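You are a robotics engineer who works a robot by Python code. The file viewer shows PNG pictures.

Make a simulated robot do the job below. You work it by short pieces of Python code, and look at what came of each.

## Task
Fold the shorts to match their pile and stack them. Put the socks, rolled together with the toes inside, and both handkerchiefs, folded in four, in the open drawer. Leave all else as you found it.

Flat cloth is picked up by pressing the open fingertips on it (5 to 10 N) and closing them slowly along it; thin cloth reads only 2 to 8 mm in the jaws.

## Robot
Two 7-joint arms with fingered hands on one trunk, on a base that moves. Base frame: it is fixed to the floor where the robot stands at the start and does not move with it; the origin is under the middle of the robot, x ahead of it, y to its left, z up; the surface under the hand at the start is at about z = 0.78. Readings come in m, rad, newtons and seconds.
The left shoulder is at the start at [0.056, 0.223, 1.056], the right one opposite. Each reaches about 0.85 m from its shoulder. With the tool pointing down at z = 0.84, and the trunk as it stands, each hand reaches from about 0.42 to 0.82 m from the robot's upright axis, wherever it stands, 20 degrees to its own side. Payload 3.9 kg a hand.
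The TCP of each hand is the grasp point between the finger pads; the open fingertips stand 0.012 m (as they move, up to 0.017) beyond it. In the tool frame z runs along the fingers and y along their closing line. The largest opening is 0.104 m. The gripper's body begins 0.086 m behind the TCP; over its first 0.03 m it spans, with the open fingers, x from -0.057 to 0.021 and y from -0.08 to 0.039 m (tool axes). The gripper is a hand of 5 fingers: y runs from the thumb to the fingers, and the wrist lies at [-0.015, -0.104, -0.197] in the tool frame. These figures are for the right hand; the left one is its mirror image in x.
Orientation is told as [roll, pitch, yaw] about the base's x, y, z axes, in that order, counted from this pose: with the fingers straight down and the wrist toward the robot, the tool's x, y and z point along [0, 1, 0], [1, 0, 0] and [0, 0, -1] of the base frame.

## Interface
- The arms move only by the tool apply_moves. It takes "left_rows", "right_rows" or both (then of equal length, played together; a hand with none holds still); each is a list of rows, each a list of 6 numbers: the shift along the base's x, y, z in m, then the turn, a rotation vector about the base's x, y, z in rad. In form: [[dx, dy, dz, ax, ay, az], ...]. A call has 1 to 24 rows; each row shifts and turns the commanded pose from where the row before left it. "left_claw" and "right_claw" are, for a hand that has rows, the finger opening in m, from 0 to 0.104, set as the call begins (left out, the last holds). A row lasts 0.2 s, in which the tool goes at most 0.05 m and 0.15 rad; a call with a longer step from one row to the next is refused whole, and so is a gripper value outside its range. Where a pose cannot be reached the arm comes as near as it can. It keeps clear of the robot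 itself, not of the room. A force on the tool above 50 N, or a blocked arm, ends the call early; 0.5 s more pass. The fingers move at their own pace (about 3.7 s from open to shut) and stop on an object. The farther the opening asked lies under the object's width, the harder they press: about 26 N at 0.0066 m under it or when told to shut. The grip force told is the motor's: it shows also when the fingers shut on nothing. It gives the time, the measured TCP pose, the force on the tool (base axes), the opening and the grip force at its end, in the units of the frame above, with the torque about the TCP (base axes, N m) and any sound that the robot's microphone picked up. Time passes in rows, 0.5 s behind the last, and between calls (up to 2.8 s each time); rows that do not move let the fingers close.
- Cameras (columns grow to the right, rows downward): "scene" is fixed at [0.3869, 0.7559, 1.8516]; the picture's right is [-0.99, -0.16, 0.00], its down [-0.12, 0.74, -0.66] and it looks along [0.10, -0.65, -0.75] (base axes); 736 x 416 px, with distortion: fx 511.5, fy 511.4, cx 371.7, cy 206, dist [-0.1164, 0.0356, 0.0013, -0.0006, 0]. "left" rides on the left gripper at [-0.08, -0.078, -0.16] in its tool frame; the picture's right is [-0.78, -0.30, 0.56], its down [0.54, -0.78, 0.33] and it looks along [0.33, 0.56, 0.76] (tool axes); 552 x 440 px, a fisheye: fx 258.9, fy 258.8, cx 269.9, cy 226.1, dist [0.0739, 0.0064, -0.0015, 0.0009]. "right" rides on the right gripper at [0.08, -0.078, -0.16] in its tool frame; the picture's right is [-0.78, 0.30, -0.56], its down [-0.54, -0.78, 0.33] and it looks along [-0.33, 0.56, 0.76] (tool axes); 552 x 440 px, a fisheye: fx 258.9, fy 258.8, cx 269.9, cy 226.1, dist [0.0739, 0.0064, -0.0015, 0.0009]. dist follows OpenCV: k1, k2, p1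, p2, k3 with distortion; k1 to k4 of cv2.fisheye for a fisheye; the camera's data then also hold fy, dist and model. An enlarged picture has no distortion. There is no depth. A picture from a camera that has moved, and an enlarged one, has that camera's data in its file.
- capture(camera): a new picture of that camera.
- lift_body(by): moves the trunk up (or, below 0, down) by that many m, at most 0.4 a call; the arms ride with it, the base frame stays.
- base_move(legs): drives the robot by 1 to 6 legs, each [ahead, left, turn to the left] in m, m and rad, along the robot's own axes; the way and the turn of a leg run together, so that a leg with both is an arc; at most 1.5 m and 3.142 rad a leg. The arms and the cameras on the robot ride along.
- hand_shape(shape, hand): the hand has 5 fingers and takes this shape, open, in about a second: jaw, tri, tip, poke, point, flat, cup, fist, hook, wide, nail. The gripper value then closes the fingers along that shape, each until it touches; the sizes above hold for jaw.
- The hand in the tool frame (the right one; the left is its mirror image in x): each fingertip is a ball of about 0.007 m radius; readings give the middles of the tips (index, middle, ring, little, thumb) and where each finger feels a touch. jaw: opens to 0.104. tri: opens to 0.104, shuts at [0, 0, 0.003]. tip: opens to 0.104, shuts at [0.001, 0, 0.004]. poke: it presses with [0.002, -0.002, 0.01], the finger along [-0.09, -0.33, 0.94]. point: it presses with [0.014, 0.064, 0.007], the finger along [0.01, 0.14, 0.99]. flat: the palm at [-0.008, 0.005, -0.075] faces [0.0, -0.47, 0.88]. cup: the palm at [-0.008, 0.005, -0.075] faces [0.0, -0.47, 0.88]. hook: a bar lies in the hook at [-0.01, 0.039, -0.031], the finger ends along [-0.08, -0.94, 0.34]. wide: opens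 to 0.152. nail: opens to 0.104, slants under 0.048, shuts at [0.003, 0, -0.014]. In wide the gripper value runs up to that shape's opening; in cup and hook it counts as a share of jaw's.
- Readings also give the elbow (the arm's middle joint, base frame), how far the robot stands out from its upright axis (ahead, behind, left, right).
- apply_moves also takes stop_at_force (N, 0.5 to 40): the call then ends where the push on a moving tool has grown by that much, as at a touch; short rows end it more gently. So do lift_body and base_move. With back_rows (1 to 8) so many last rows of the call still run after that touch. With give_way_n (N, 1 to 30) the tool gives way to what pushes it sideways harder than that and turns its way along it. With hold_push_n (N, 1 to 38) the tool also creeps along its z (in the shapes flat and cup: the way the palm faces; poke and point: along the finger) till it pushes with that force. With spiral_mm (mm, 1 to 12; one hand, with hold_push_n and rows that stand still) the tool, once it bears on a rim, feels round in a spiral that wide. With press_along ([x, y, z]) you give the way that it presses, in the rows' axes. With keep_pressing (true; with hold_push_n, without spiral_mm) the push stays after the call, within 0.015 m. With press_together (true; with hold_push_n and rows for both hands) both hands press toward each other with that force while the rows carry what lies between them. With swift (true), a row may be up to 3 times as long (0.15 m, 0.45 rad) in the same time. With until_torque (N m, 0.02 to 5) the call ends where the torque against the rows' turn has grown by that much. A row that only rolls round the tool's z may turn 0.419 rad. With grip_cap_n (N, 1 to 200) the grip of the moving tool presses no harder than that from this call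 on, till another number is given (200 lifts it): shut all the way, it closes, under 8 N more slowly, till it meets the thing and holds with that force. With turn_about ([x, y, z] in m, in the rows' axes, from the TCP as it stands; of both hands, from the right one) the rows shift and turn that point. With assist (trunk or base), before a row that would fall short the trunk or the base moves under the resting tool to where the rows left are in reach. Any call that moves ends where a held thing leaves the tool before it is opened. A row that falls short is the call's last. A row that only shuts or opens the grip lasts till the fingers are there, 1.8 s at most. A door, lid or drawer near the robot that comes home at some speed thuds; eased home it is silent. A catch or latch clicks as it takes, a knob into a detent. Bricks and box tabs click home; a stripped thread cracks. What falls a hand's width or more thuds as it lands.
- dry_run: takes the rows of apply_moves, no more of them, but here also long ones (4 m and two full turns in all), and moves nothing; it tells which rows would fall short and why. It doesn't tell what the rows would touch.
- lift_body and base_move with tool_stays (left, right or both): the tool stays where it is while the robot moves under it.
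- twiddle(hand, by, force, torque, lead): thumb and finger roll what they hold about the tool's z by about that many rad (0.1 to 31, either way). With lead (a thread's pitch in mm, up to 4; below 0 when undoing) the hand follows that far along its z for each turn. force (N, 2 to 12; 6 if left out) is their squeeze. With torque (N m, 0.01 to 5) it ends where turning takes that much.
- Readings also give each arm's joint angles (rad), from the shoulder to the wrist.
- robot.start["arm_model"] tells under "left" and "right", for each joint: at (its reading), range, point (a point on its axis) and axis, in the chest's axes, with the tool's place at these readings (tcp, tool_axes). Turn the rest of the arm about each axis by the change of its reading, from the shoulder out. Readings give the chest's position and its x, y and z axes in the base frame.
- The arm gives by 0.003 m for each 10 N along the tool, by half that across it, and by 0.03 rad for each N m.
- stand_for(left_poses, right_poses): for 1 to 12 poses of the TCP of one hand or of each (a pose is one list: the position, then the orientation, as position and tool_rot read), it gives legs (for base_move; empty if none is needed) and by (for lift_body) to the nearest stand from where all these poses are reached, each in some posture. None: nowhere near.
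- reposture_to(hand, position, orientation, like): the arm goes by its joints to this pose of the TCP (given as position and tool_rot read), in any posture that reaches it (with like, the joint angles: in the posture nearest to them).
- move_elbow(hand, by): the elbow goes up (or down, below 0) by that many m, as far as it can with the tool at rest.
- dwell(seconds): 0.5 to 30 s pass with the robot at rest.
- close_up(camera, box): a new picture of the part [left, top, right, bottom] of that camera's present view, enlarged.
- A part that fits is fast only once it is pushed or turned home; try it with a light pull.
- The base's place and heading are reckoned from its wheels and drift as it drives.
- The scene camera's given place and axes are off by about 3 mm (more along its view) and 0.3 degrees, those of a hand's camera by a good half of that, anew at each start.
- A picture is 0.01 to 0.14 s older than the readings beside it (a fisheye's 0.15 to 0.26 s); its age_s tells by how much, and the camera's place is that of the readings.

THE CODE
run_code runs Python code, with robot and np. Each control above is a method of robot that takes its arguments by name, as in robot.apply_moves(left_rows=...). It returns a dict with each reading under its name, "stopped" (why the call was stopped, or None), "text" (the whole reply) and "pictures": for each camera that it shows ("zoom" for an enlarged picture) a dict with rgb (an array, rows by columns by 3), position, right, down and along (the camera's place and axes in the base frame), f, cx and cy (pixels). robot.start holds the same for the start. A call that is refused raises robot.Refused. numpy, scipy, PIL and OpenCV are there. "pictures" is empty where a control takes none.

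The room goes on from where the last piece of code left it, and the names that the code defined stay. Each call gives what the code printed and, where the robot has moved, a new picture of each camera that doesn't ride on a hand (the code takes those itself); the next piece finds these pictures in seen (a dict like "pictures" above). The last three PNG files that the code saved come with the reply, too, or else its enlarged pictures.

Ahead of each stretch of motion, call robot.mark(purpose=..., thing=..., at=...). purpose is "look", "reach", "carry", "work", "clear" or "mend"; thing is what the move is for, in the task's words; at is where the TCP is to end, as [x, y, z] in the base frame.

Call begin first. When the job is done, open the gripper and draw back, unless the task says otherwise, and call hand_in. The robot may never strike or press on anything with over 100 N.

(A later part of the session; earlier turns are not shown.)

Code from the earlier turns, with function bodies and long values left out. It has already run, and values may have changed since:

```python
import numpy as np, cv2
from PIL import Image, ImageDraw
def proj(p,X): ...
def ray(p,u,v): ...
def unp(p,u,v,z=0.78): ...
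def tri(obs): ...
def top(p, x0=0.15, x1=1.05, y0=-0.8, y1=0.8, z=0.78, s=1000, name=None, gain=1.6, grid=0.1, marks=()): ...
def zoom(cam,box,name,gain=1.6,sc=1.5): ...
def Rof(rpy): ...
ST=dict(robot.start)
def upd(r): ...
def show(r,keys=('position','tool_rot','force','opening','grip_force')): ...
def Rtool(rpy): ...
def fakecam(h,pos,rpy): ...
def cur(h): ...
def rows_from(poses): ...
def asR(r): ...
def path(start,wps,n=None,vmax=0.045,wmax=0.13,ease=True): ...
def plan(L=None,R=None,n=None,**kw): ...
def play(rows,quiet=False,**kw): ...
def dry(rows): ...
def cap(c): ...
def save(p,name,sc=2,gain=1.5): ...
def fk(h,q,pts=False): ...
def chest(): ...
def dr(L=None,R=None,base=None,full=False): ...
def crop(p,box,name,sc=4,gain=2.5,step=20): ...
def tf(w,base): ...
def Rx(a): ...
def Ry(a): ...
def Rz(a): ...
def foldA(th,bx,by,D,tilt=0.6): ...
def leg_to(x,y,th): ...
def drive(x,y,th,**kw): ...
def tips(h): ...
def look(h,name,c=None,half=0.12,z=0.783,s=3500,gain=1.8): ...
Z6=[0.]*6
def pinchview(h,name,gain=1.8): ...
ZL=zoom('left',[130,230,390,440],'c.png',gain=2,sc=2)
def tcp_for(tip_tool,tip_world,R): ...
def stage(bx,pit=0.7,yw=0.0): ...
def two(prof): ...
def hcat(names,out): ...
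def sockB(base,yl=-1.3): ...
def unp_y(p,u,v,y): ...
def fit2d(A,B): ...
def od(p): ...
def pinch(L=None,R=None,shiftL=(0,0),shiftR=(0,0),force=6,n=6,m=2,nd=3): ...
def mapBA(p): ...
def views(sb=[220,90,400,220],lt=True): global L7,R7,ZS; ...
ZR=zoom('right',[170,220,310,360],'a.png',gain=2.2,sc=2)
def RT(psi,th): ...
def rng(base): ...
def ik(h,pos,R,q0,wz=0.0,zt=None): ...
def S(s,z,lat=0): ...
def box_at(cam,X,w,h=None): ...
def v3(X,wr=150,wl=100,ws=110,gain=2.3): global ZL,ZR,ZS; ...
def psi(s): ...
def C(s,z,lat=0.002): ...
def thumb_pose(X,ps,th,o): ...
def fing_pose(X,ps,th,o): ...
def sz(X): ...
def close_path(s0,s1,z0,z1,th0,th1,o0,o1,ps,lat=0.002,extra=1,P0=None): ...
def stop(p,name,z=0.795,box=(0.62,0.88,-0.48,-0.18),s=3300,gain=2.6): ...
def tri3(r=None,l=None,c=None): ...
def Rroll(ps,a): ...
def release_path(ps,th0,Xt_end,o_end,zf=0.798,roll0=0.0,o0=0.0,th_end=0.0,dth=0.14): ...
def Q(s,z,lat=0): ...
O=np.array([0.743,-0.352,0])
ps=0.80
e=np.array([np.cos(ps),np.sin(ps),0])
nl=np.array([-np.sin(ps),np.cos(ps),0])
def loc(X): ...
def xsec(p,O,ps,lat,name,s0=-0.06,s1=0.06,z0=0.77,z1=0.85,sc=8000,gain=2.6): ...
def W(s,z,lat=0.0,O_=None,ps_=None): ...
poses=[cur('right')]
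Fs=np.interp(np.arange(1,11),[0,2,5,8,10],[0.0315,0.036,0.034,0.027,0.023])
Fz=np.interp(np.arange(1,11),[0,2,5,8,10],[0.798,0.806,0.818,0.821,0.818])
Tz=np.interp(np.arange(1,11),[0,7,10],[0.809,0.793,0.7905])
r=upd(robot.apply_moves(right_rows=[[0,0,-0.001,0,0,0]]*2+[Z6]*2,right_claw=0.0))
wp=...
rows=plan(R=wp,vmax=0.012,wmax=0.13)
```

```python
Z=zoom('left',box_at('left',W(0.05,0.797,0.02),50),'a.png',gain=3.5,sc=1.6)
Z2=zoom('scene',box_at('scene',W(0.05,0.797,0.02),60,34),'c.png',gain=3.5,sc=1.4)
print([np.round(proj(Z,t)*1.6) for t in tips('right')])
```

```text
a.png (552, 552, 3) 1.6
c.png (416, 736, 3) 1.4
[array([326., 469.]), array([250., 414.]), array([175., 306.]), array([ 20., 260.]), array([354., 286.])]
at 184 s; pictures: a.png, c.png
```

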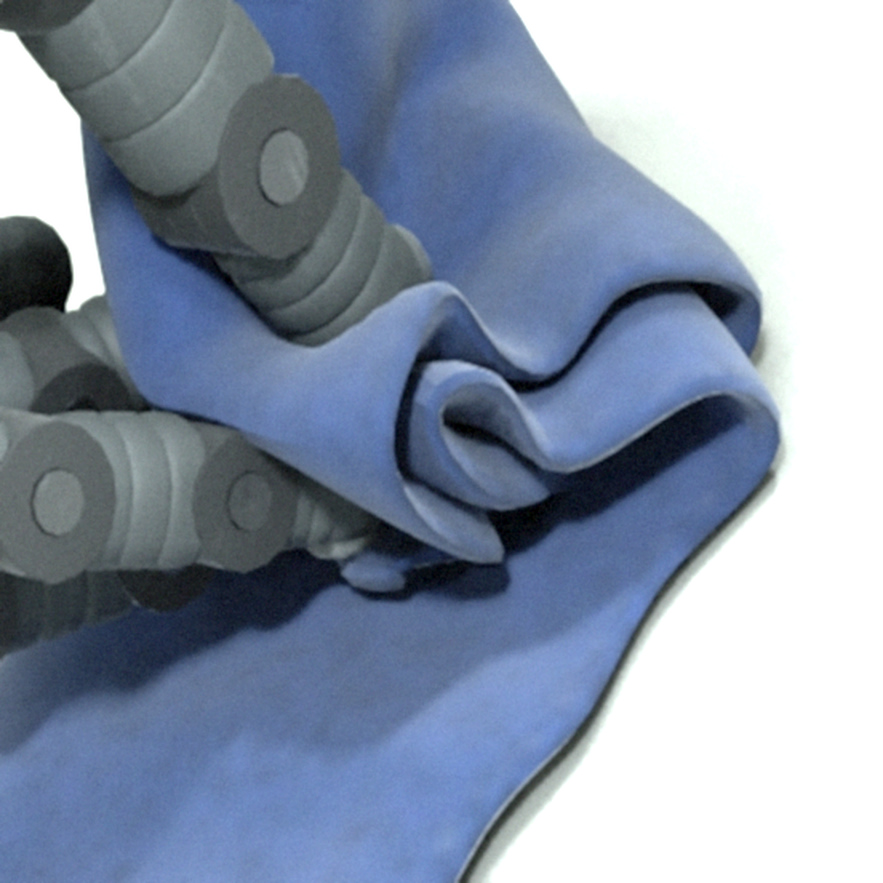

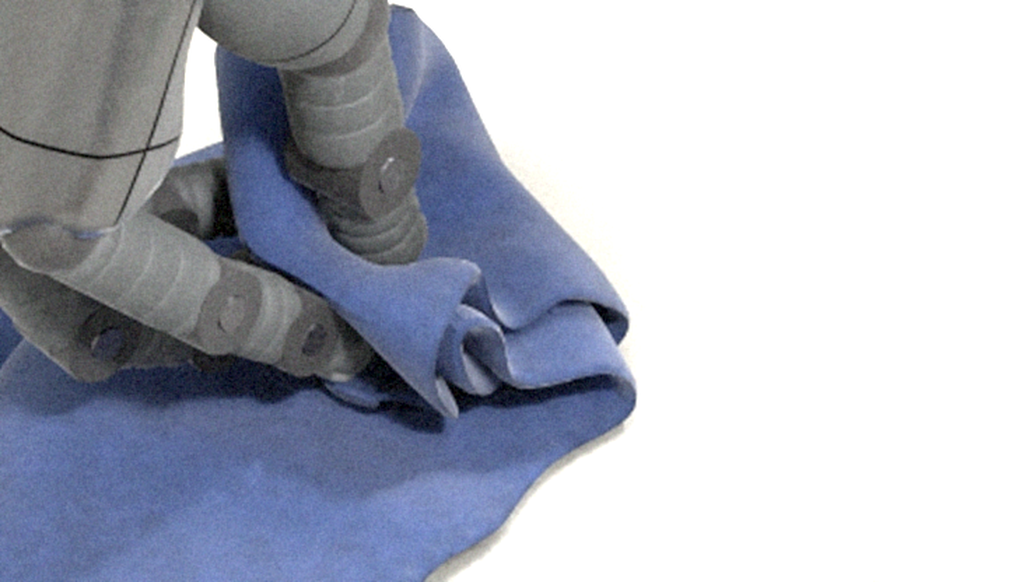

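```python
robot.mark(purpose='work',thing='socks',at=[0.779,-0.322,0.823])
wp=[((0.779,-0.322,0.823),RT(0.95,0.85))]
rows=plan(R=wp,n=4); print(dry(rows))
play(rows,right_claw=0.013)
print([loc(t) for t in tips('right')],ST['right_elbow'])
Z=zoom('left',box_at('left',W(0.05,0.803,0.02),60),'a.png',gain=3.5,sc=1.6)
Z2=zoom('scene',box_at('scene',W(0.05,0.803,0.02),70,40),'c.png',gain=3.5,sc=1.4)
```

```text
4 rows: every row is in reach
every row is in reach
t 186.5 stopped: None
  left {'position': [0.6581, -0.034, 0.8696], 'tool_rot': [0.0, 0.004, -0.888], 'force': [0.1, -0.5, 0.3], 'opening': 0.0405, 'grip_force': 0.0}
  right {'position': [0.7788, -0.3226, 0.8226], 'tool_rot': [-0.002, 0.852, 0.953], 'force': [0.0, 2.3, 0.1], 'opening': 0.012, 'grip_force': 2.6}
  | right joints allow a turn about the tool's z of: [1.92, -0.349]
[array([0.051 , 0.0014, 0.8113]), array([ 0.0533, -0.015 ,  0.8116]), array([ 0.0553, -0.0326,  0.8153]), array([ 0.0682, -0.0456,  0.8216]), array([ 0.0388, -0.0062,  0.8285])] [0.584, -0.438, 1.036]
a.png (552, 552, 3) 1.6
c.png (416, 736, 3) 1.4
at 187 s; pictures: scene, a.png, c.png
```

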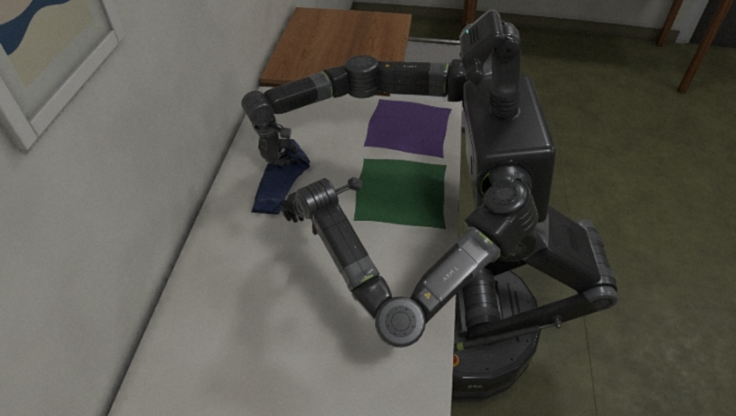

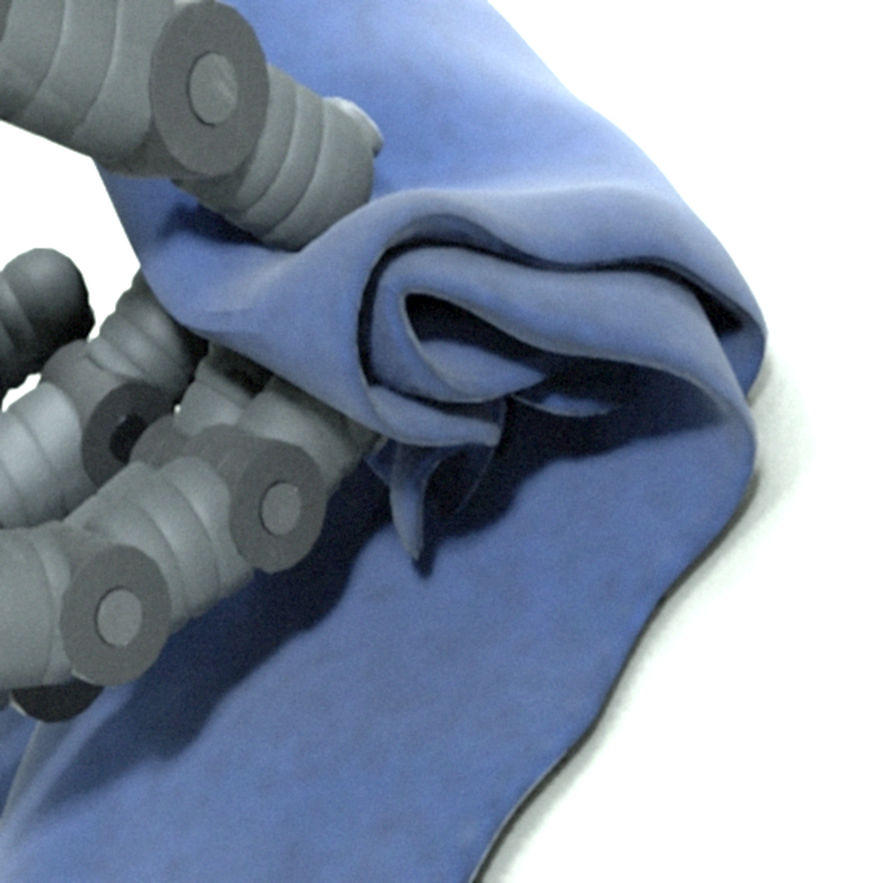

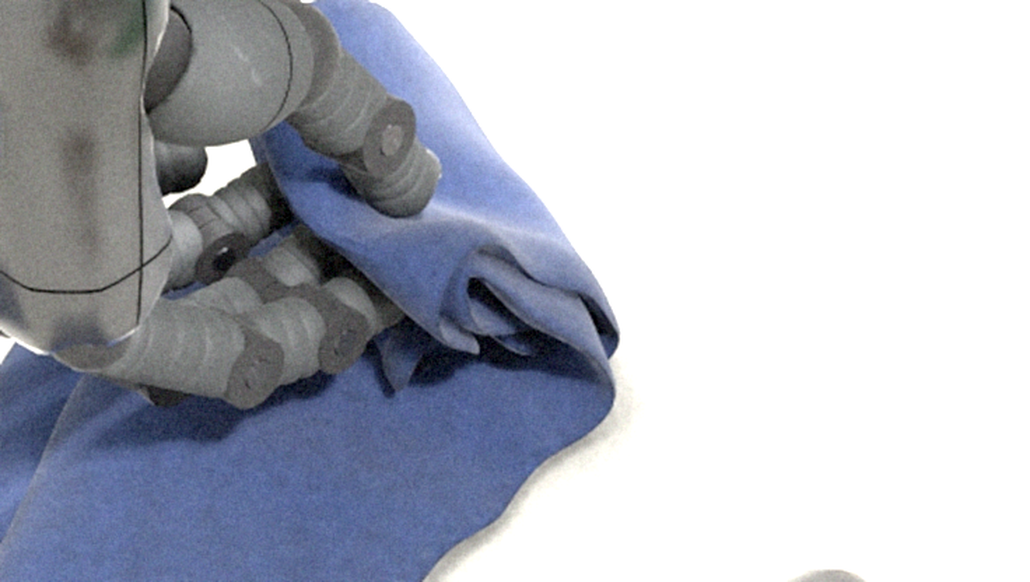

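```python
p0,_=cur('right'); ee=np.array([np.cos(1.0),np.sin(1.0),0])
seq=[(0.003,-0.005,0.85),(0.010,-0.009,0.82),(0.018,-0.012,0.75),(0.023,-0.014,0.66)]
poses=[cur('right')]+[(p0+ee*a+[0,0,b],RT(0.953+0.02*(i+1),t)) for i,(a,b,t) in enumerate(seq)]
rows={'right_rows':rows_from(poses)}; print(dry(rows))
robot.mark(purpose='work',thing='socks',at=[float(v) for v in poses[-1][0]])
play(rows)
print([loc(t) for t in tips('right')],ST['right_elbow'])
Z=zoom('left',box_at('left',W(0.06,0.803,0.02),60),'a.png',gain=3.5,sc=1.6)
Z2=zoom('scene',box_at('scene',W(0.06,0.803,0.02),70,40),'c.png',gain=3.5,sc=1.4)
```

```text
4 rows: every row is in reach
every row is in reach
t 188.0 stopped: None
  left {'position': [0.6581, -0.0343, 0.8701], 'tool_rot': [0.002, 0.004, -0.888], 'force': [-0.2, -0.5, 0.4], 'opening': 0.0405, 'grip_force': 0.0}
  right {'position': [0.7909, -0.3044, 0.8092], 'tool_rot': [-0.005, 0.66, 1.028], 'force': [0.5, 1.9, 0.5], 'opening': 0.0118, 'grip_force': 1.2}
  | right joints allow a turn about the tool's z of: [2.094, -0.349]
[array([0.0736, 0.006 , 0.7976]), array([ 0.0774, -0.01  ,  0.7995]), array([ 0.079 , -0.0276,  0.8035]), array([ 0.0921, -0.0389,  0.8128]), array([ 0.0575, -0.0035,  0.8143])] [0.582, -0.467, 1.03]
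a.png (552, 552, 3) 1.6
c.png (416, 736, 3) 1.4
at 188 s; pictures: scene, a.png, c.png
```

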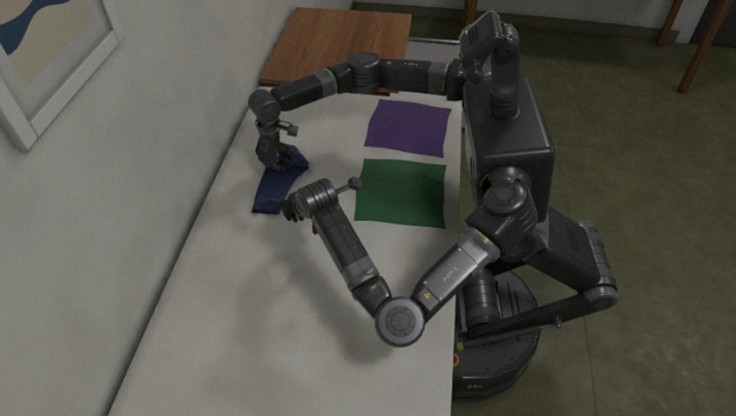

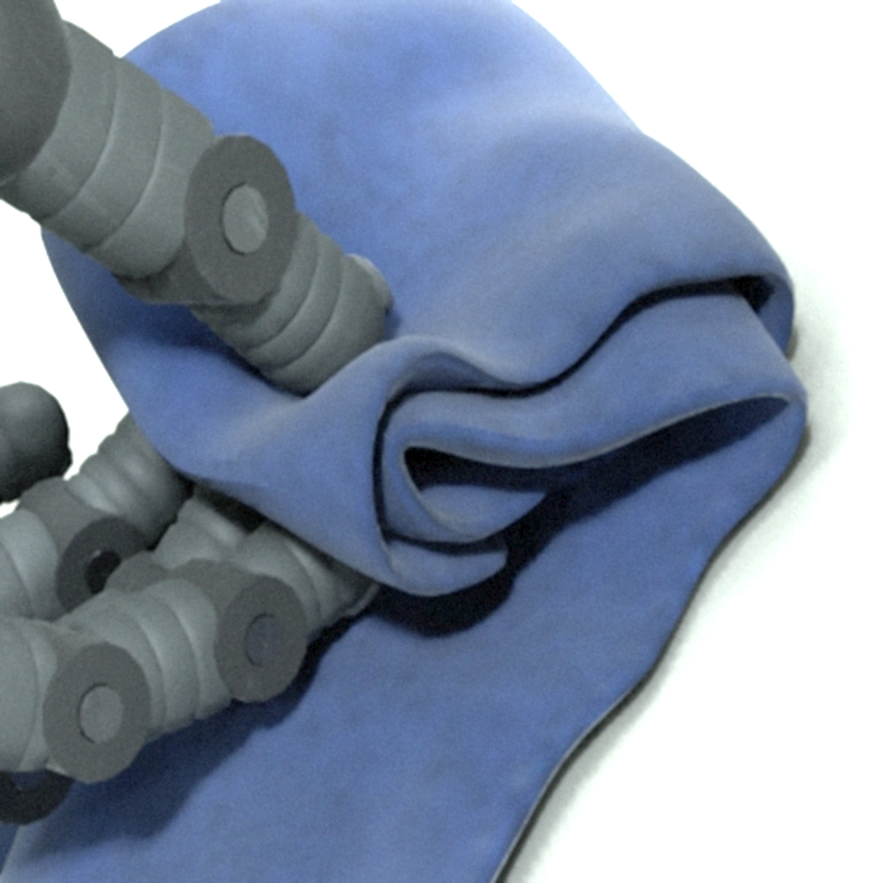

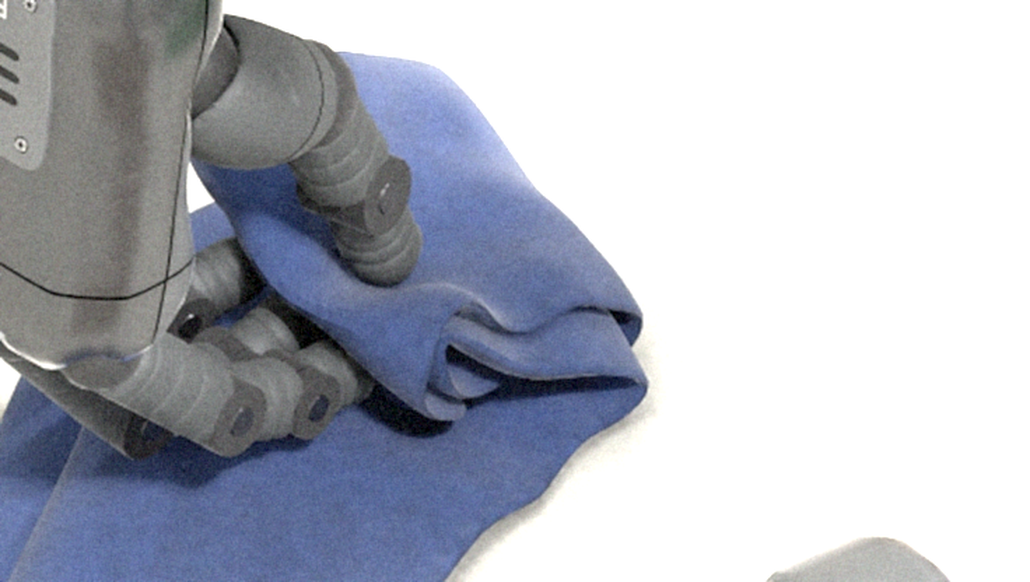

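```python
X0=tips('right')[4]; Xe=X0+np.array([0.0,0.001,-0.0075])
rows=release_path(1.03,0.66,Xe,0.056,zf=0.7995,o0=0.012,th_end=0.0,dth=0.14)
print(np.round(rows['right_rows'],3),dry(rows))
robot.mark(purpose='work',thing='socks',at=[0.805,-0.283,0.811])
play(rows,right_claw=0.056)
print([loc(t) for t in tips('right')],ST['right_elbow'])
v3(W(0.06,0.80,0.005),wr=170,wl=110)
```

```text
8 rows: every row is in reach
[[ 0.003  0.005  0.001  0.122 -0.069 -0.001]
 [ 0.002  0.003 -0.001  0.12  -0.072  0.   ]
 [ 0.002  0.003 -0.002  0.12  -0.072 -0.   ]
 [ 0.001  0.003  0.001  0.12  -0.072  0.   ]
 [ 0.001  0.002  0.001  0.086 -0.051  0.   ]
 [ 0.001  0.003  0.     0.     0.     0.   ]
 [ 0.001  0.003  0.     0.     0.     0.   ]
 [ 0.001  0.002  0.     0.     0.     0.   ]] every row is in reach
t 190.0 stopped: None
  left {'position': [0.6583, -0.0346, 0.8698], 'tool_rot': [0.002, 0.005, -0.888], 'force': [-0.2, -0.6, 0.3], 'opening': 0.0405, 'grip_force': 0.0}
  right {'position': [0.8037, -0.2815, 0.8103], 'tool_rot': [0.0, 0.002, 1.035], 'force': [-0.3, -0.7, 0.4], 'opening': 0.055, 'grip_force': 0.0}
  | right joints allow a turn about the tool's z of: [2.967, -1.222]
[array([0.1253, 0.0198, 0.8059]), array([0.1293, 0.0033, 0.8066]), array([ 0.1336, -0.0131,  0.8094]), array([ 0.1396, -0.0264,  0.8228]), array([ 0.0582, -0.0029,  0.8067])] [0.536, -0.58, 0.982]
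at 190 s; pictures: scene, a.png, c.png
```

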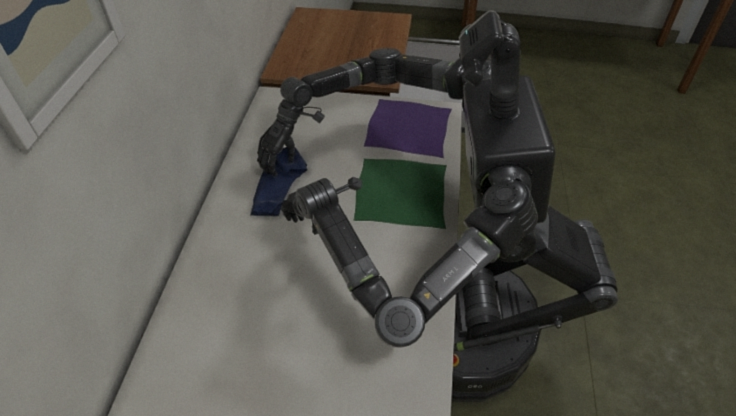

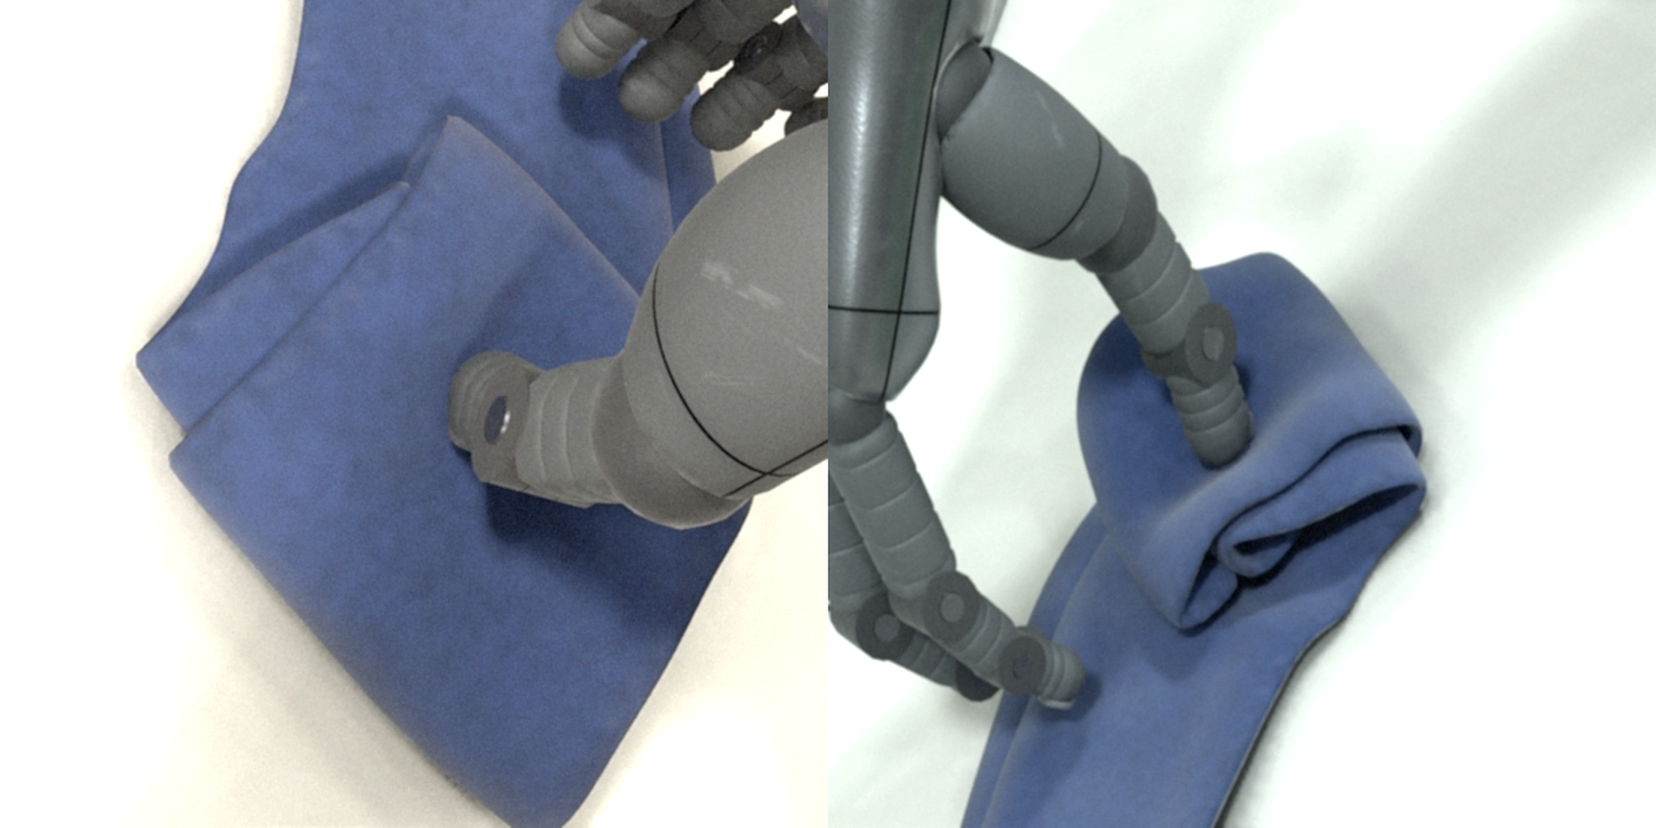

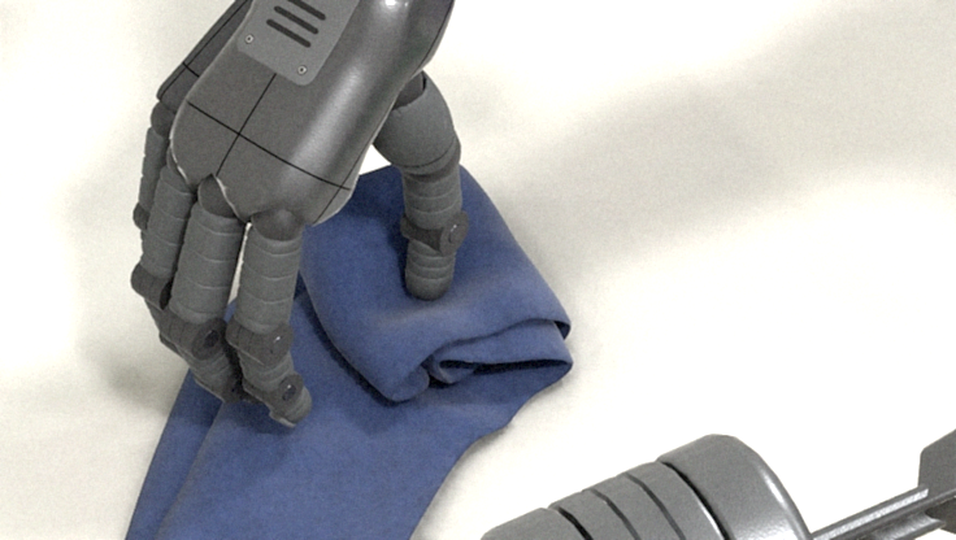

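```python
for nm,kw in dict(Arear=dict(r=(171,458),l=(1420,440),c=(570,328)),Brear=dict(r=(137,357),l=(1426,487),c=(572,365)),Afront=dict(r=(450,117),l=(1185,627),c=(395,400)),Bfront=dict(r=(408,184),l=(1220,548),c=(433,368))).items():
    _,X,er=tri3(**kw); print(nm,X,loc(X),er)
top(od(cap('scene')),x0=0.68,x1=0.92,y0=-0.44,y1=-0.05,z=0.79,s=2200,name='t.png',grid=0.02,gain=2.5,marks=tips('right'))
top(cap('right'),x0=0.68,x1=0.92,y0=-0.44,y1=-0.05,z=0.795,s=2200,name='u.png',grid=0.02,gain=2,marks=tips('right'))
top(cap('left'),x0=0.68,x1=0.92,y0=-0.44,y1=-0.05,z=0.787,s=2200,name='v.png',grid=0.02,gain=2,marks=tips('right'))
```

```text
Arear [ 0.739 -0.314  0.788] [0.0245 0.0293 0.788 ] [array([-0.4,  1. ]), array([-0.1, -8.1]), array([-1.6,  5.7])]
Brear [ 0.734 -0.299  0.787] [0.0317 0.0434 0.787 ] [array([-0.7,  1.1]), array([-1. , -5.2]), array([-0.6,  3.9])]
Afront [ 0.786 -0.263  0.799] [0.0938 0.0312 0.799 ] [array([-2.4,  0.1]), array([-0.8, -5.9]), array([-2.1,  3.7])]
Bfront [ 0.775 -0.276  0.805] [0.0768 0.03   0.805 ] [array([ 1.3, -0.7]), array([ 1.1, -0.9]), array([-0.2,  0.4])]
at 190 s; pictures: t.png, u.png, v.png
```

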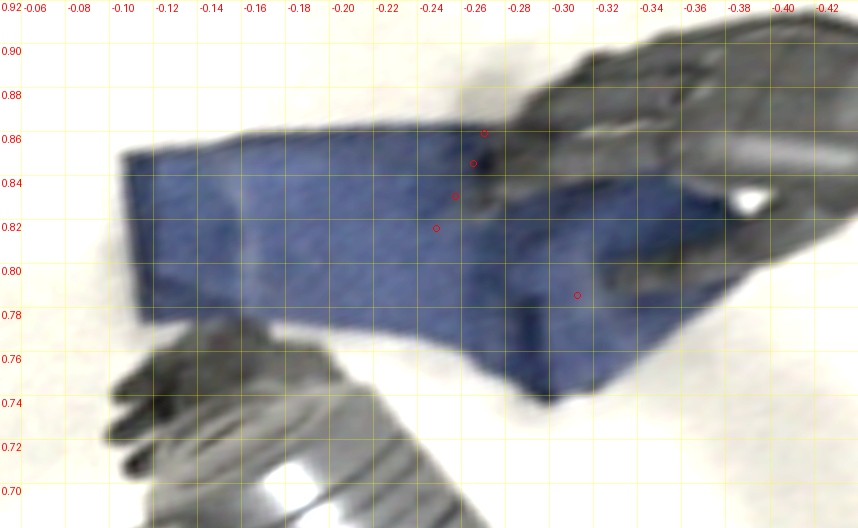

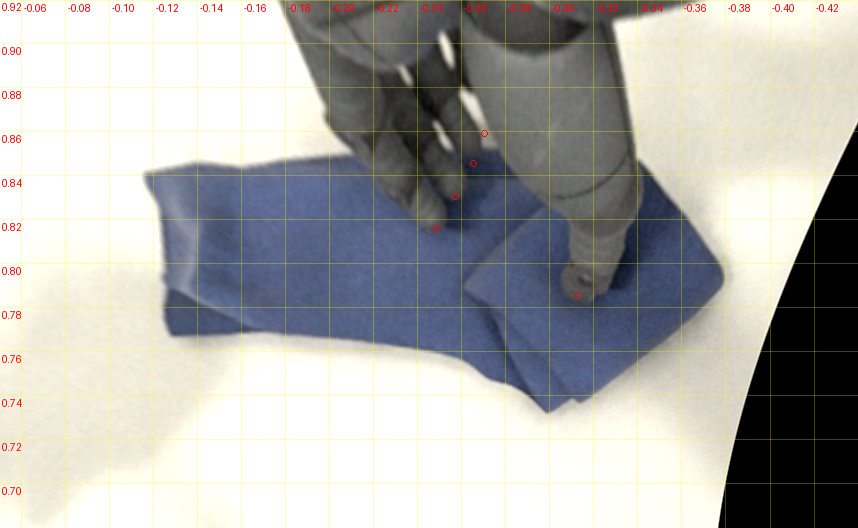

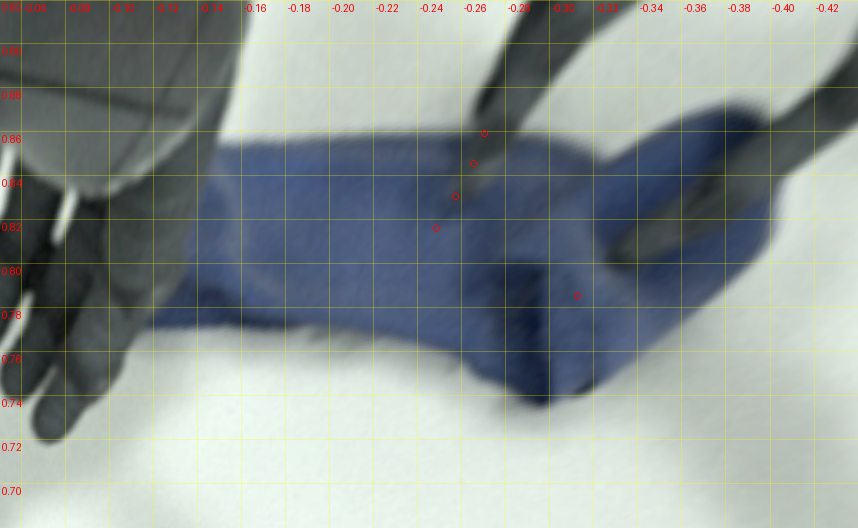

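```python
O=np.array([0.792,-0.322,0]); ps=0.76; e=np.array([np.cos(ps),np.sin(ps),0]); nl=np.array([-np.sin(ps),np.cos(ps),0])
print([loc(t) for t in tips('right')])
def two(Ts,Tz,Fz,o,lat,yaw):
    d=o+0.015; th=np.arcsin((Tz-Fz)/d); return thumb_pose(W(Ts,Tz,lat),yaw,th,o)
n=8; k=np.arange(1,n+1)
os_=np.minimum(0.088,0.055+0.0056*k)
Ts=np.interp(k,[0,1,2,6,8],[0.002,0.001,-0.004,-0.048,-0.051]); Tz=np.interp(k,[0,1,2,4,6,8],[0.807,0.816,0.825,0.826,0.810,0.791]); Fz=np.interp(k,[0,3,8],[0.806,0.807,0.803])
yw=np.interp(k,[0,1,7,8],[1.035,1.035,0.80,0.80]); la=np.interp(k,[0,8],[0.011,0.008])
poses=[cur('right')]+[two(Ts[i],Tz[i],Fz[i],os_[i],la[i],yw[i]) for i in range(n)]
rows={'right_rows':rows_from(poses)}; print(np.round(rows['right_rows'],3),dry(rows))
print([np.round(Ts[i]+(os_[i]+0.015)*np.cos(np.arcsin((Tz[i]-Fz[i])/(os_[i]+0.015)))*np.cos(yw[i]-ps),3) for i in range(n)])
```

```text
[array([0.0683, 0.0368, 0.8059]), array([0.0729, 0.0205, 0.8066]), array([0.0779, 0.0042, 0.8094]), array([ 0.0844, -0.0088,  0.8228]), array([0.0021, 0.0114, 0.8067])]
8 rows: every row is in reach
[[ 0.001  0.001  0.004 -0.109  0.064 -0.   ]
 [-0.001 -0.002  0.005 -0.085  0.052 -0.039]
 [-0.005 -0.006  0.     0.011 -0.007 -0.039]
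 [-0.005 -0.007 -0.    -0.001  0.001 -0.039]
 [-0.004 -0.007 -0.004  0.068 -0.054 -0.039]
 [-0.005 -0.007 -0.004  0.058 -0.05  -0.039]
 [ 0.    -0.003 -0.005  0.062 -0.058 -0.039]
 [-0.001 -0.002 -0.005  0.061 -0.059  0.   ]] every row is in reach
[np.float64(0.073), np.float64(0.073), np.float64(0.068), np.float64(0.063), np.float64(0.06), np.float64(0.055), np.float64(0.053), np.float64(0.051)]
at 190 s; pictures: scene
```

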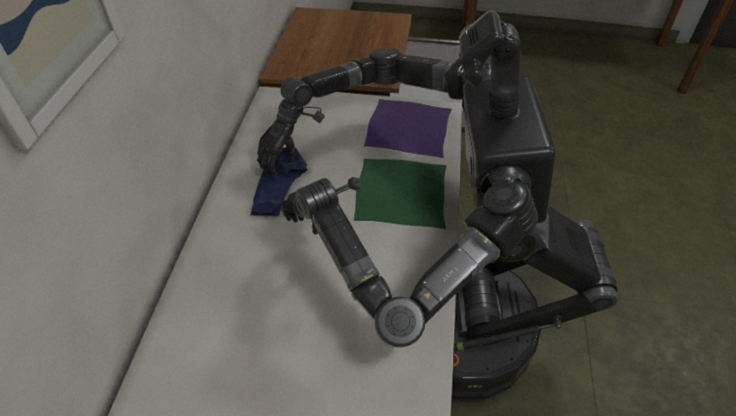

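```python
robot.mark(purpose='reach',thing='socks',at=[float(v) for v in poses[-1][0]])
play(rows,right_claw=0.088)
print([loc(t) for t in tips('right')],ST['right_elbow'])
v3(W(0.0,0.80,0.005),wr=170,wl=110)
xsec(ZL,O,ps,0.043,'t.png')
```

```text
t 192.1 stopped: None
  left {'position': [0.6582, -0.0348, 0.8697], 'tool_rot': [0.002, 0.005, -0.888], 'force': [0.0, -0.7, 0.3], 'opening': 0.0405, 'grip_force': 0.0}
  right {'position': [0.7848, -0.3154, 0.8006], 'tool_rot': [0.005, -0.12, 0.801], 'force': [-0.1, 0.0, 0.2], 'opening': 0.0892, 'grip_force': 0.1}
  | right joints allow a turn about the tool's z of: [2.967, -2.618]
[array([0.05  , 0.0171, 0.8025]), array([ 0.051 , -0.    ,  0.8022]), array([ 0.0513, -0.0161,  0.8061]), array([ 0.0505, -0.0312,  0.8229]), array([-0.0522,  0.008 ,  0.7912])] [0.494, -0.635, 0.976]
at 192 s; pictures: scene, a.png, c.png, t.png
```

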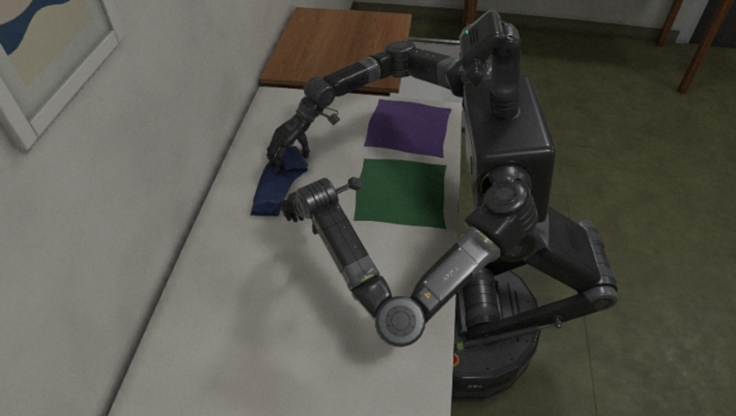

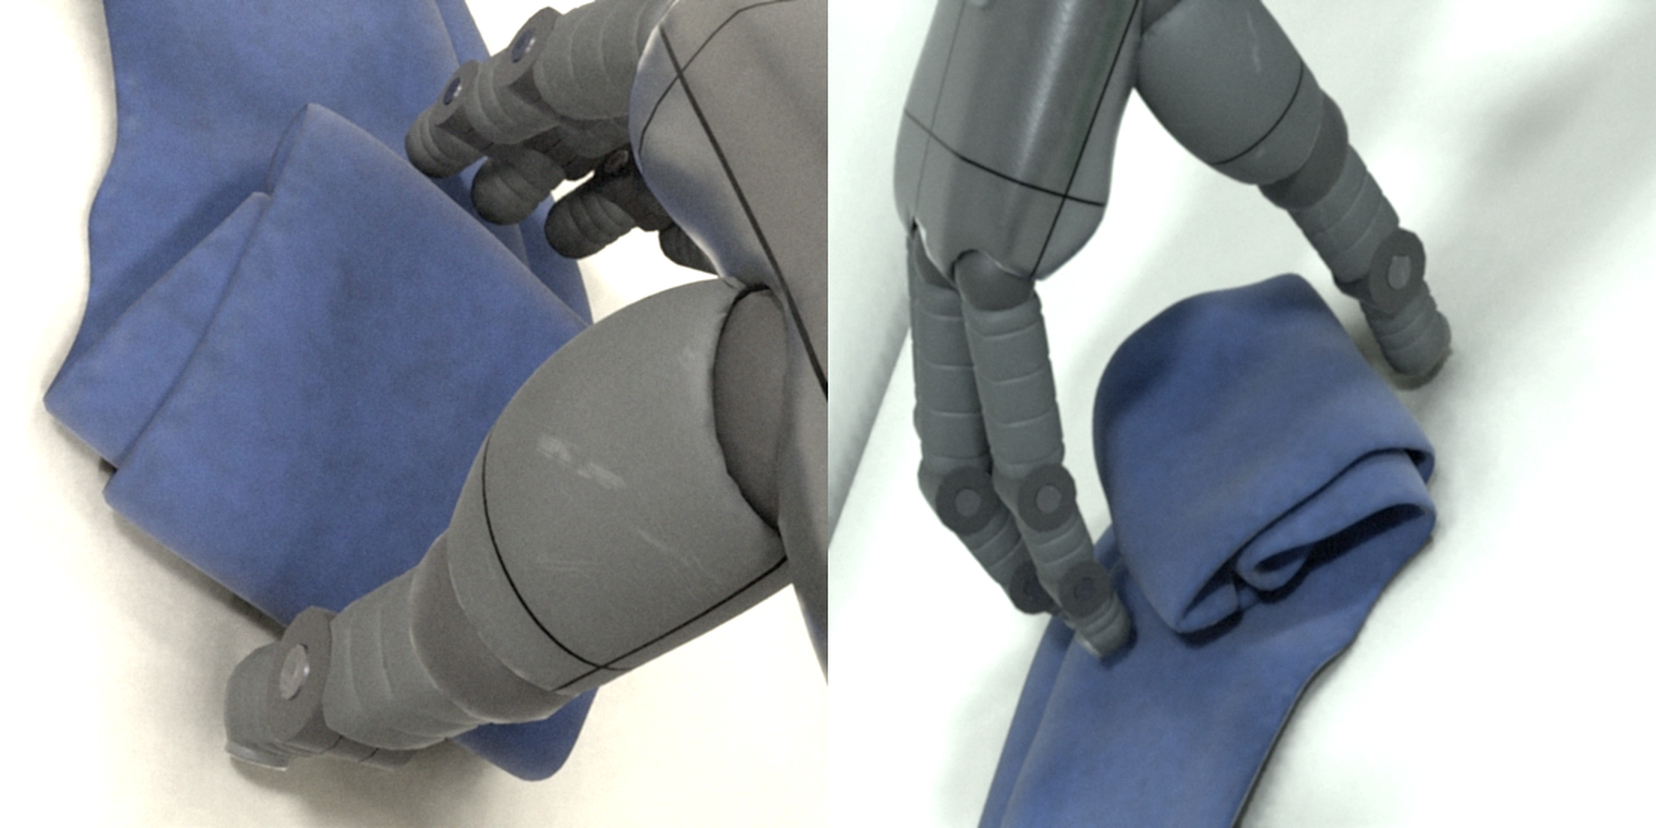

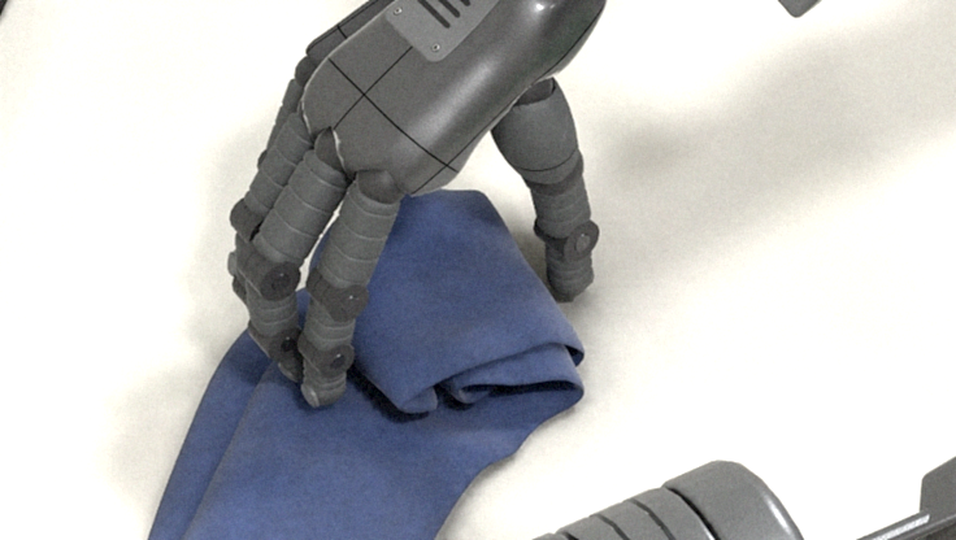

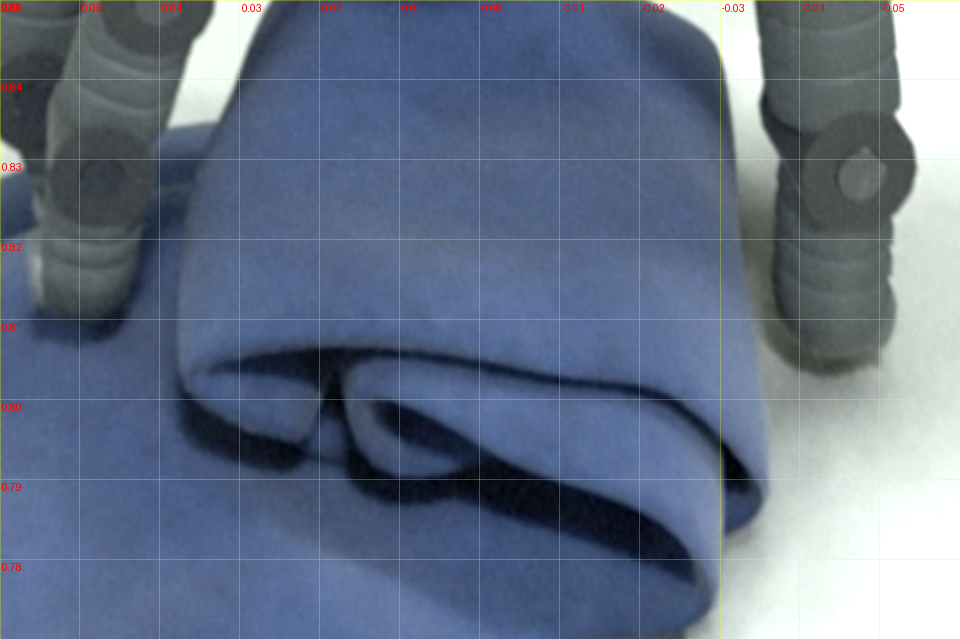

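```python
n=9; k=np.arange(1,n+1)
os_=np.maximum(0.04,0.089-0.0056*k)
Ts=np.interp(k,[0,2,9],[-0.052,-0.046,-0.043]); Tz=np.interp(k,[0,2,9],[0.7912,0.7905,0.7905]); Fz=np.interp(k,[0,3,9],[0.8025,0.804,0.805])
poses=[cur('right')]+[two(Ts[i],Tz[i],Fz[i],os_[i],0.008,0.80+0.005*i) for i in range(n)]
rows={'right_rows':rows_from(poses)}; print(dry(rows))
robot.mark(purpose='work',thing='socks',at=[float(v) for v in poses[-1][0]])
play(rows,right_claw=0.04)
print([loc(t) for t in tips('right')],ST['right_elbow'])
v3(W(-0.01,0.80,0.005),wr=170,wl=100)
xsec(ZL,O,ps,0.043,'t.png')
```

```text
9 rows: every row is in reach
every row is in reach
t 195.0 stopped: None
  left {'position': [0.6582, -0.0349, 0.8698], 'tool_rot': [0.002, 0.005, -0.888], 'force': [-0.1, -0.4, 0.4], 'opening': 0.0405, 'grip_force': 0.0}
  right {'position': [0.7727, -0.3265, 0.8006], 'tool_rot': [0.0, -0.264, 0.839], 'force': [-0.2, -0.7, 0.3], 'opening': 0.0149, 'grip_force': 0.2}
  | right joints allow a turn about the tool's z of: [2.967, -2.793]
[array([-0.0045,  0.0167,  0.8001]), array([-4.20e-03, -5.00e-04,  8.01e-01]), array([-0.0082, -0.017 ,  0.8026]), array([-0.0095, -0.032 ,  0.8142]), array([-0.0333,  0.0091,  0.7938])] [0.465, -0.663, 0.971]
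at 195 s; pictures: scene, a.png, c.png, t.png
```

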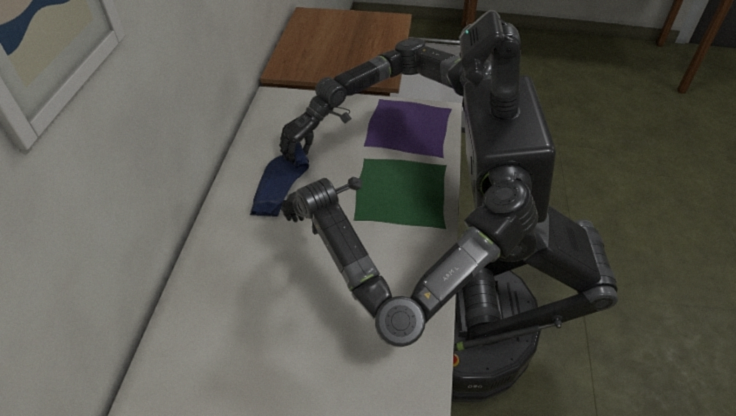

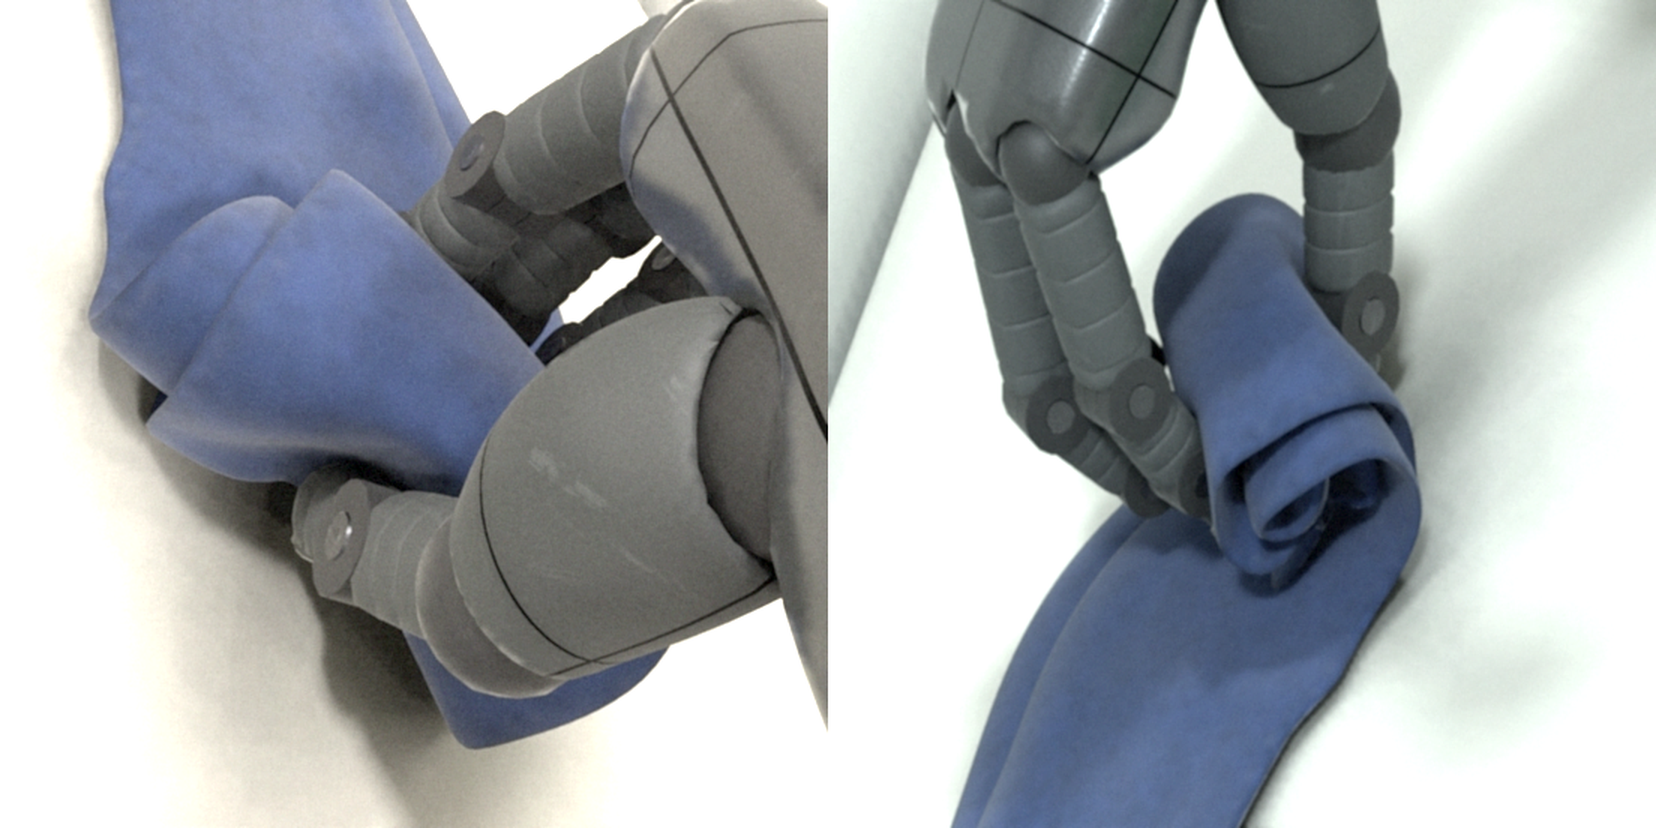

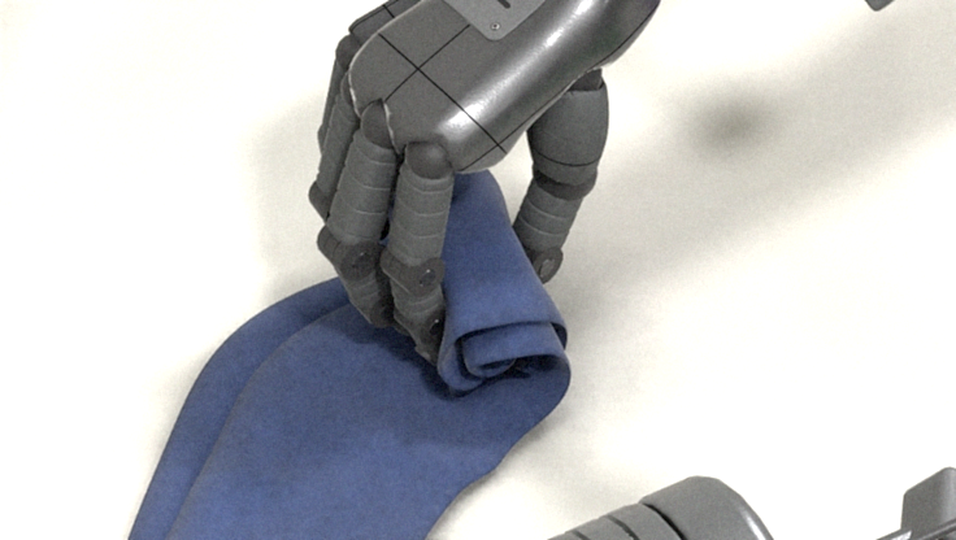

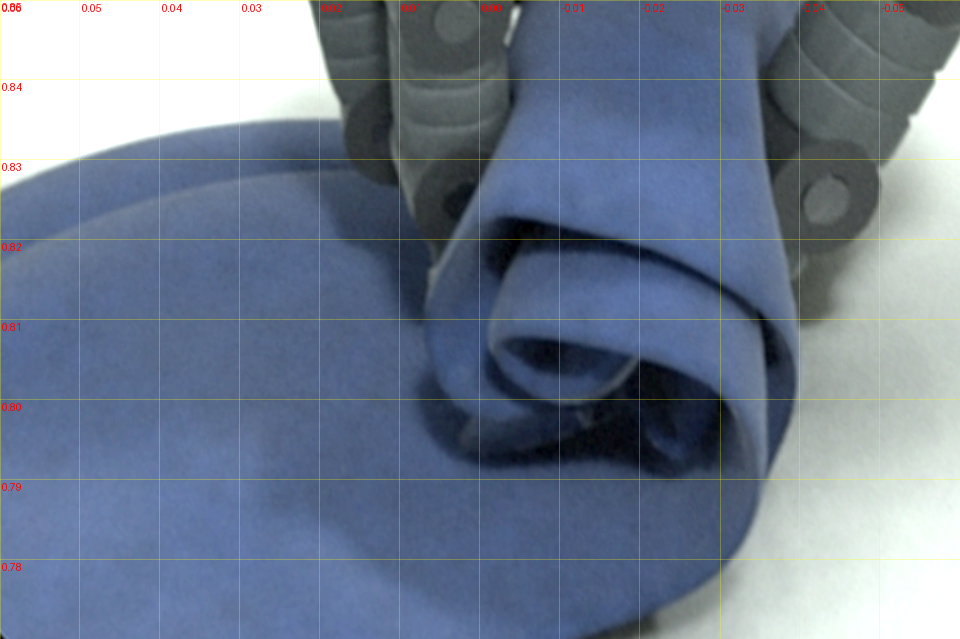

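```python
p0,R_=cur('right')
wp=[((0.773,-0.326,0.818),RT(0.88,0.05)),((0.782,-0.312,0.829),RT(1.08,0.45)),((0.796,-0.292,0.824),RT(1.32,0.72)),((0.805,-0.272,0.811),RT(1.50,0.70))]
rows=plan(R=wp,vmax=0.012,wmax=0.13); print(len(rows['right_rows']),dry(rows))
```

```text
12 rows: every row is in reach
12 every row is in reach
at 195 s; pictures: scene
```

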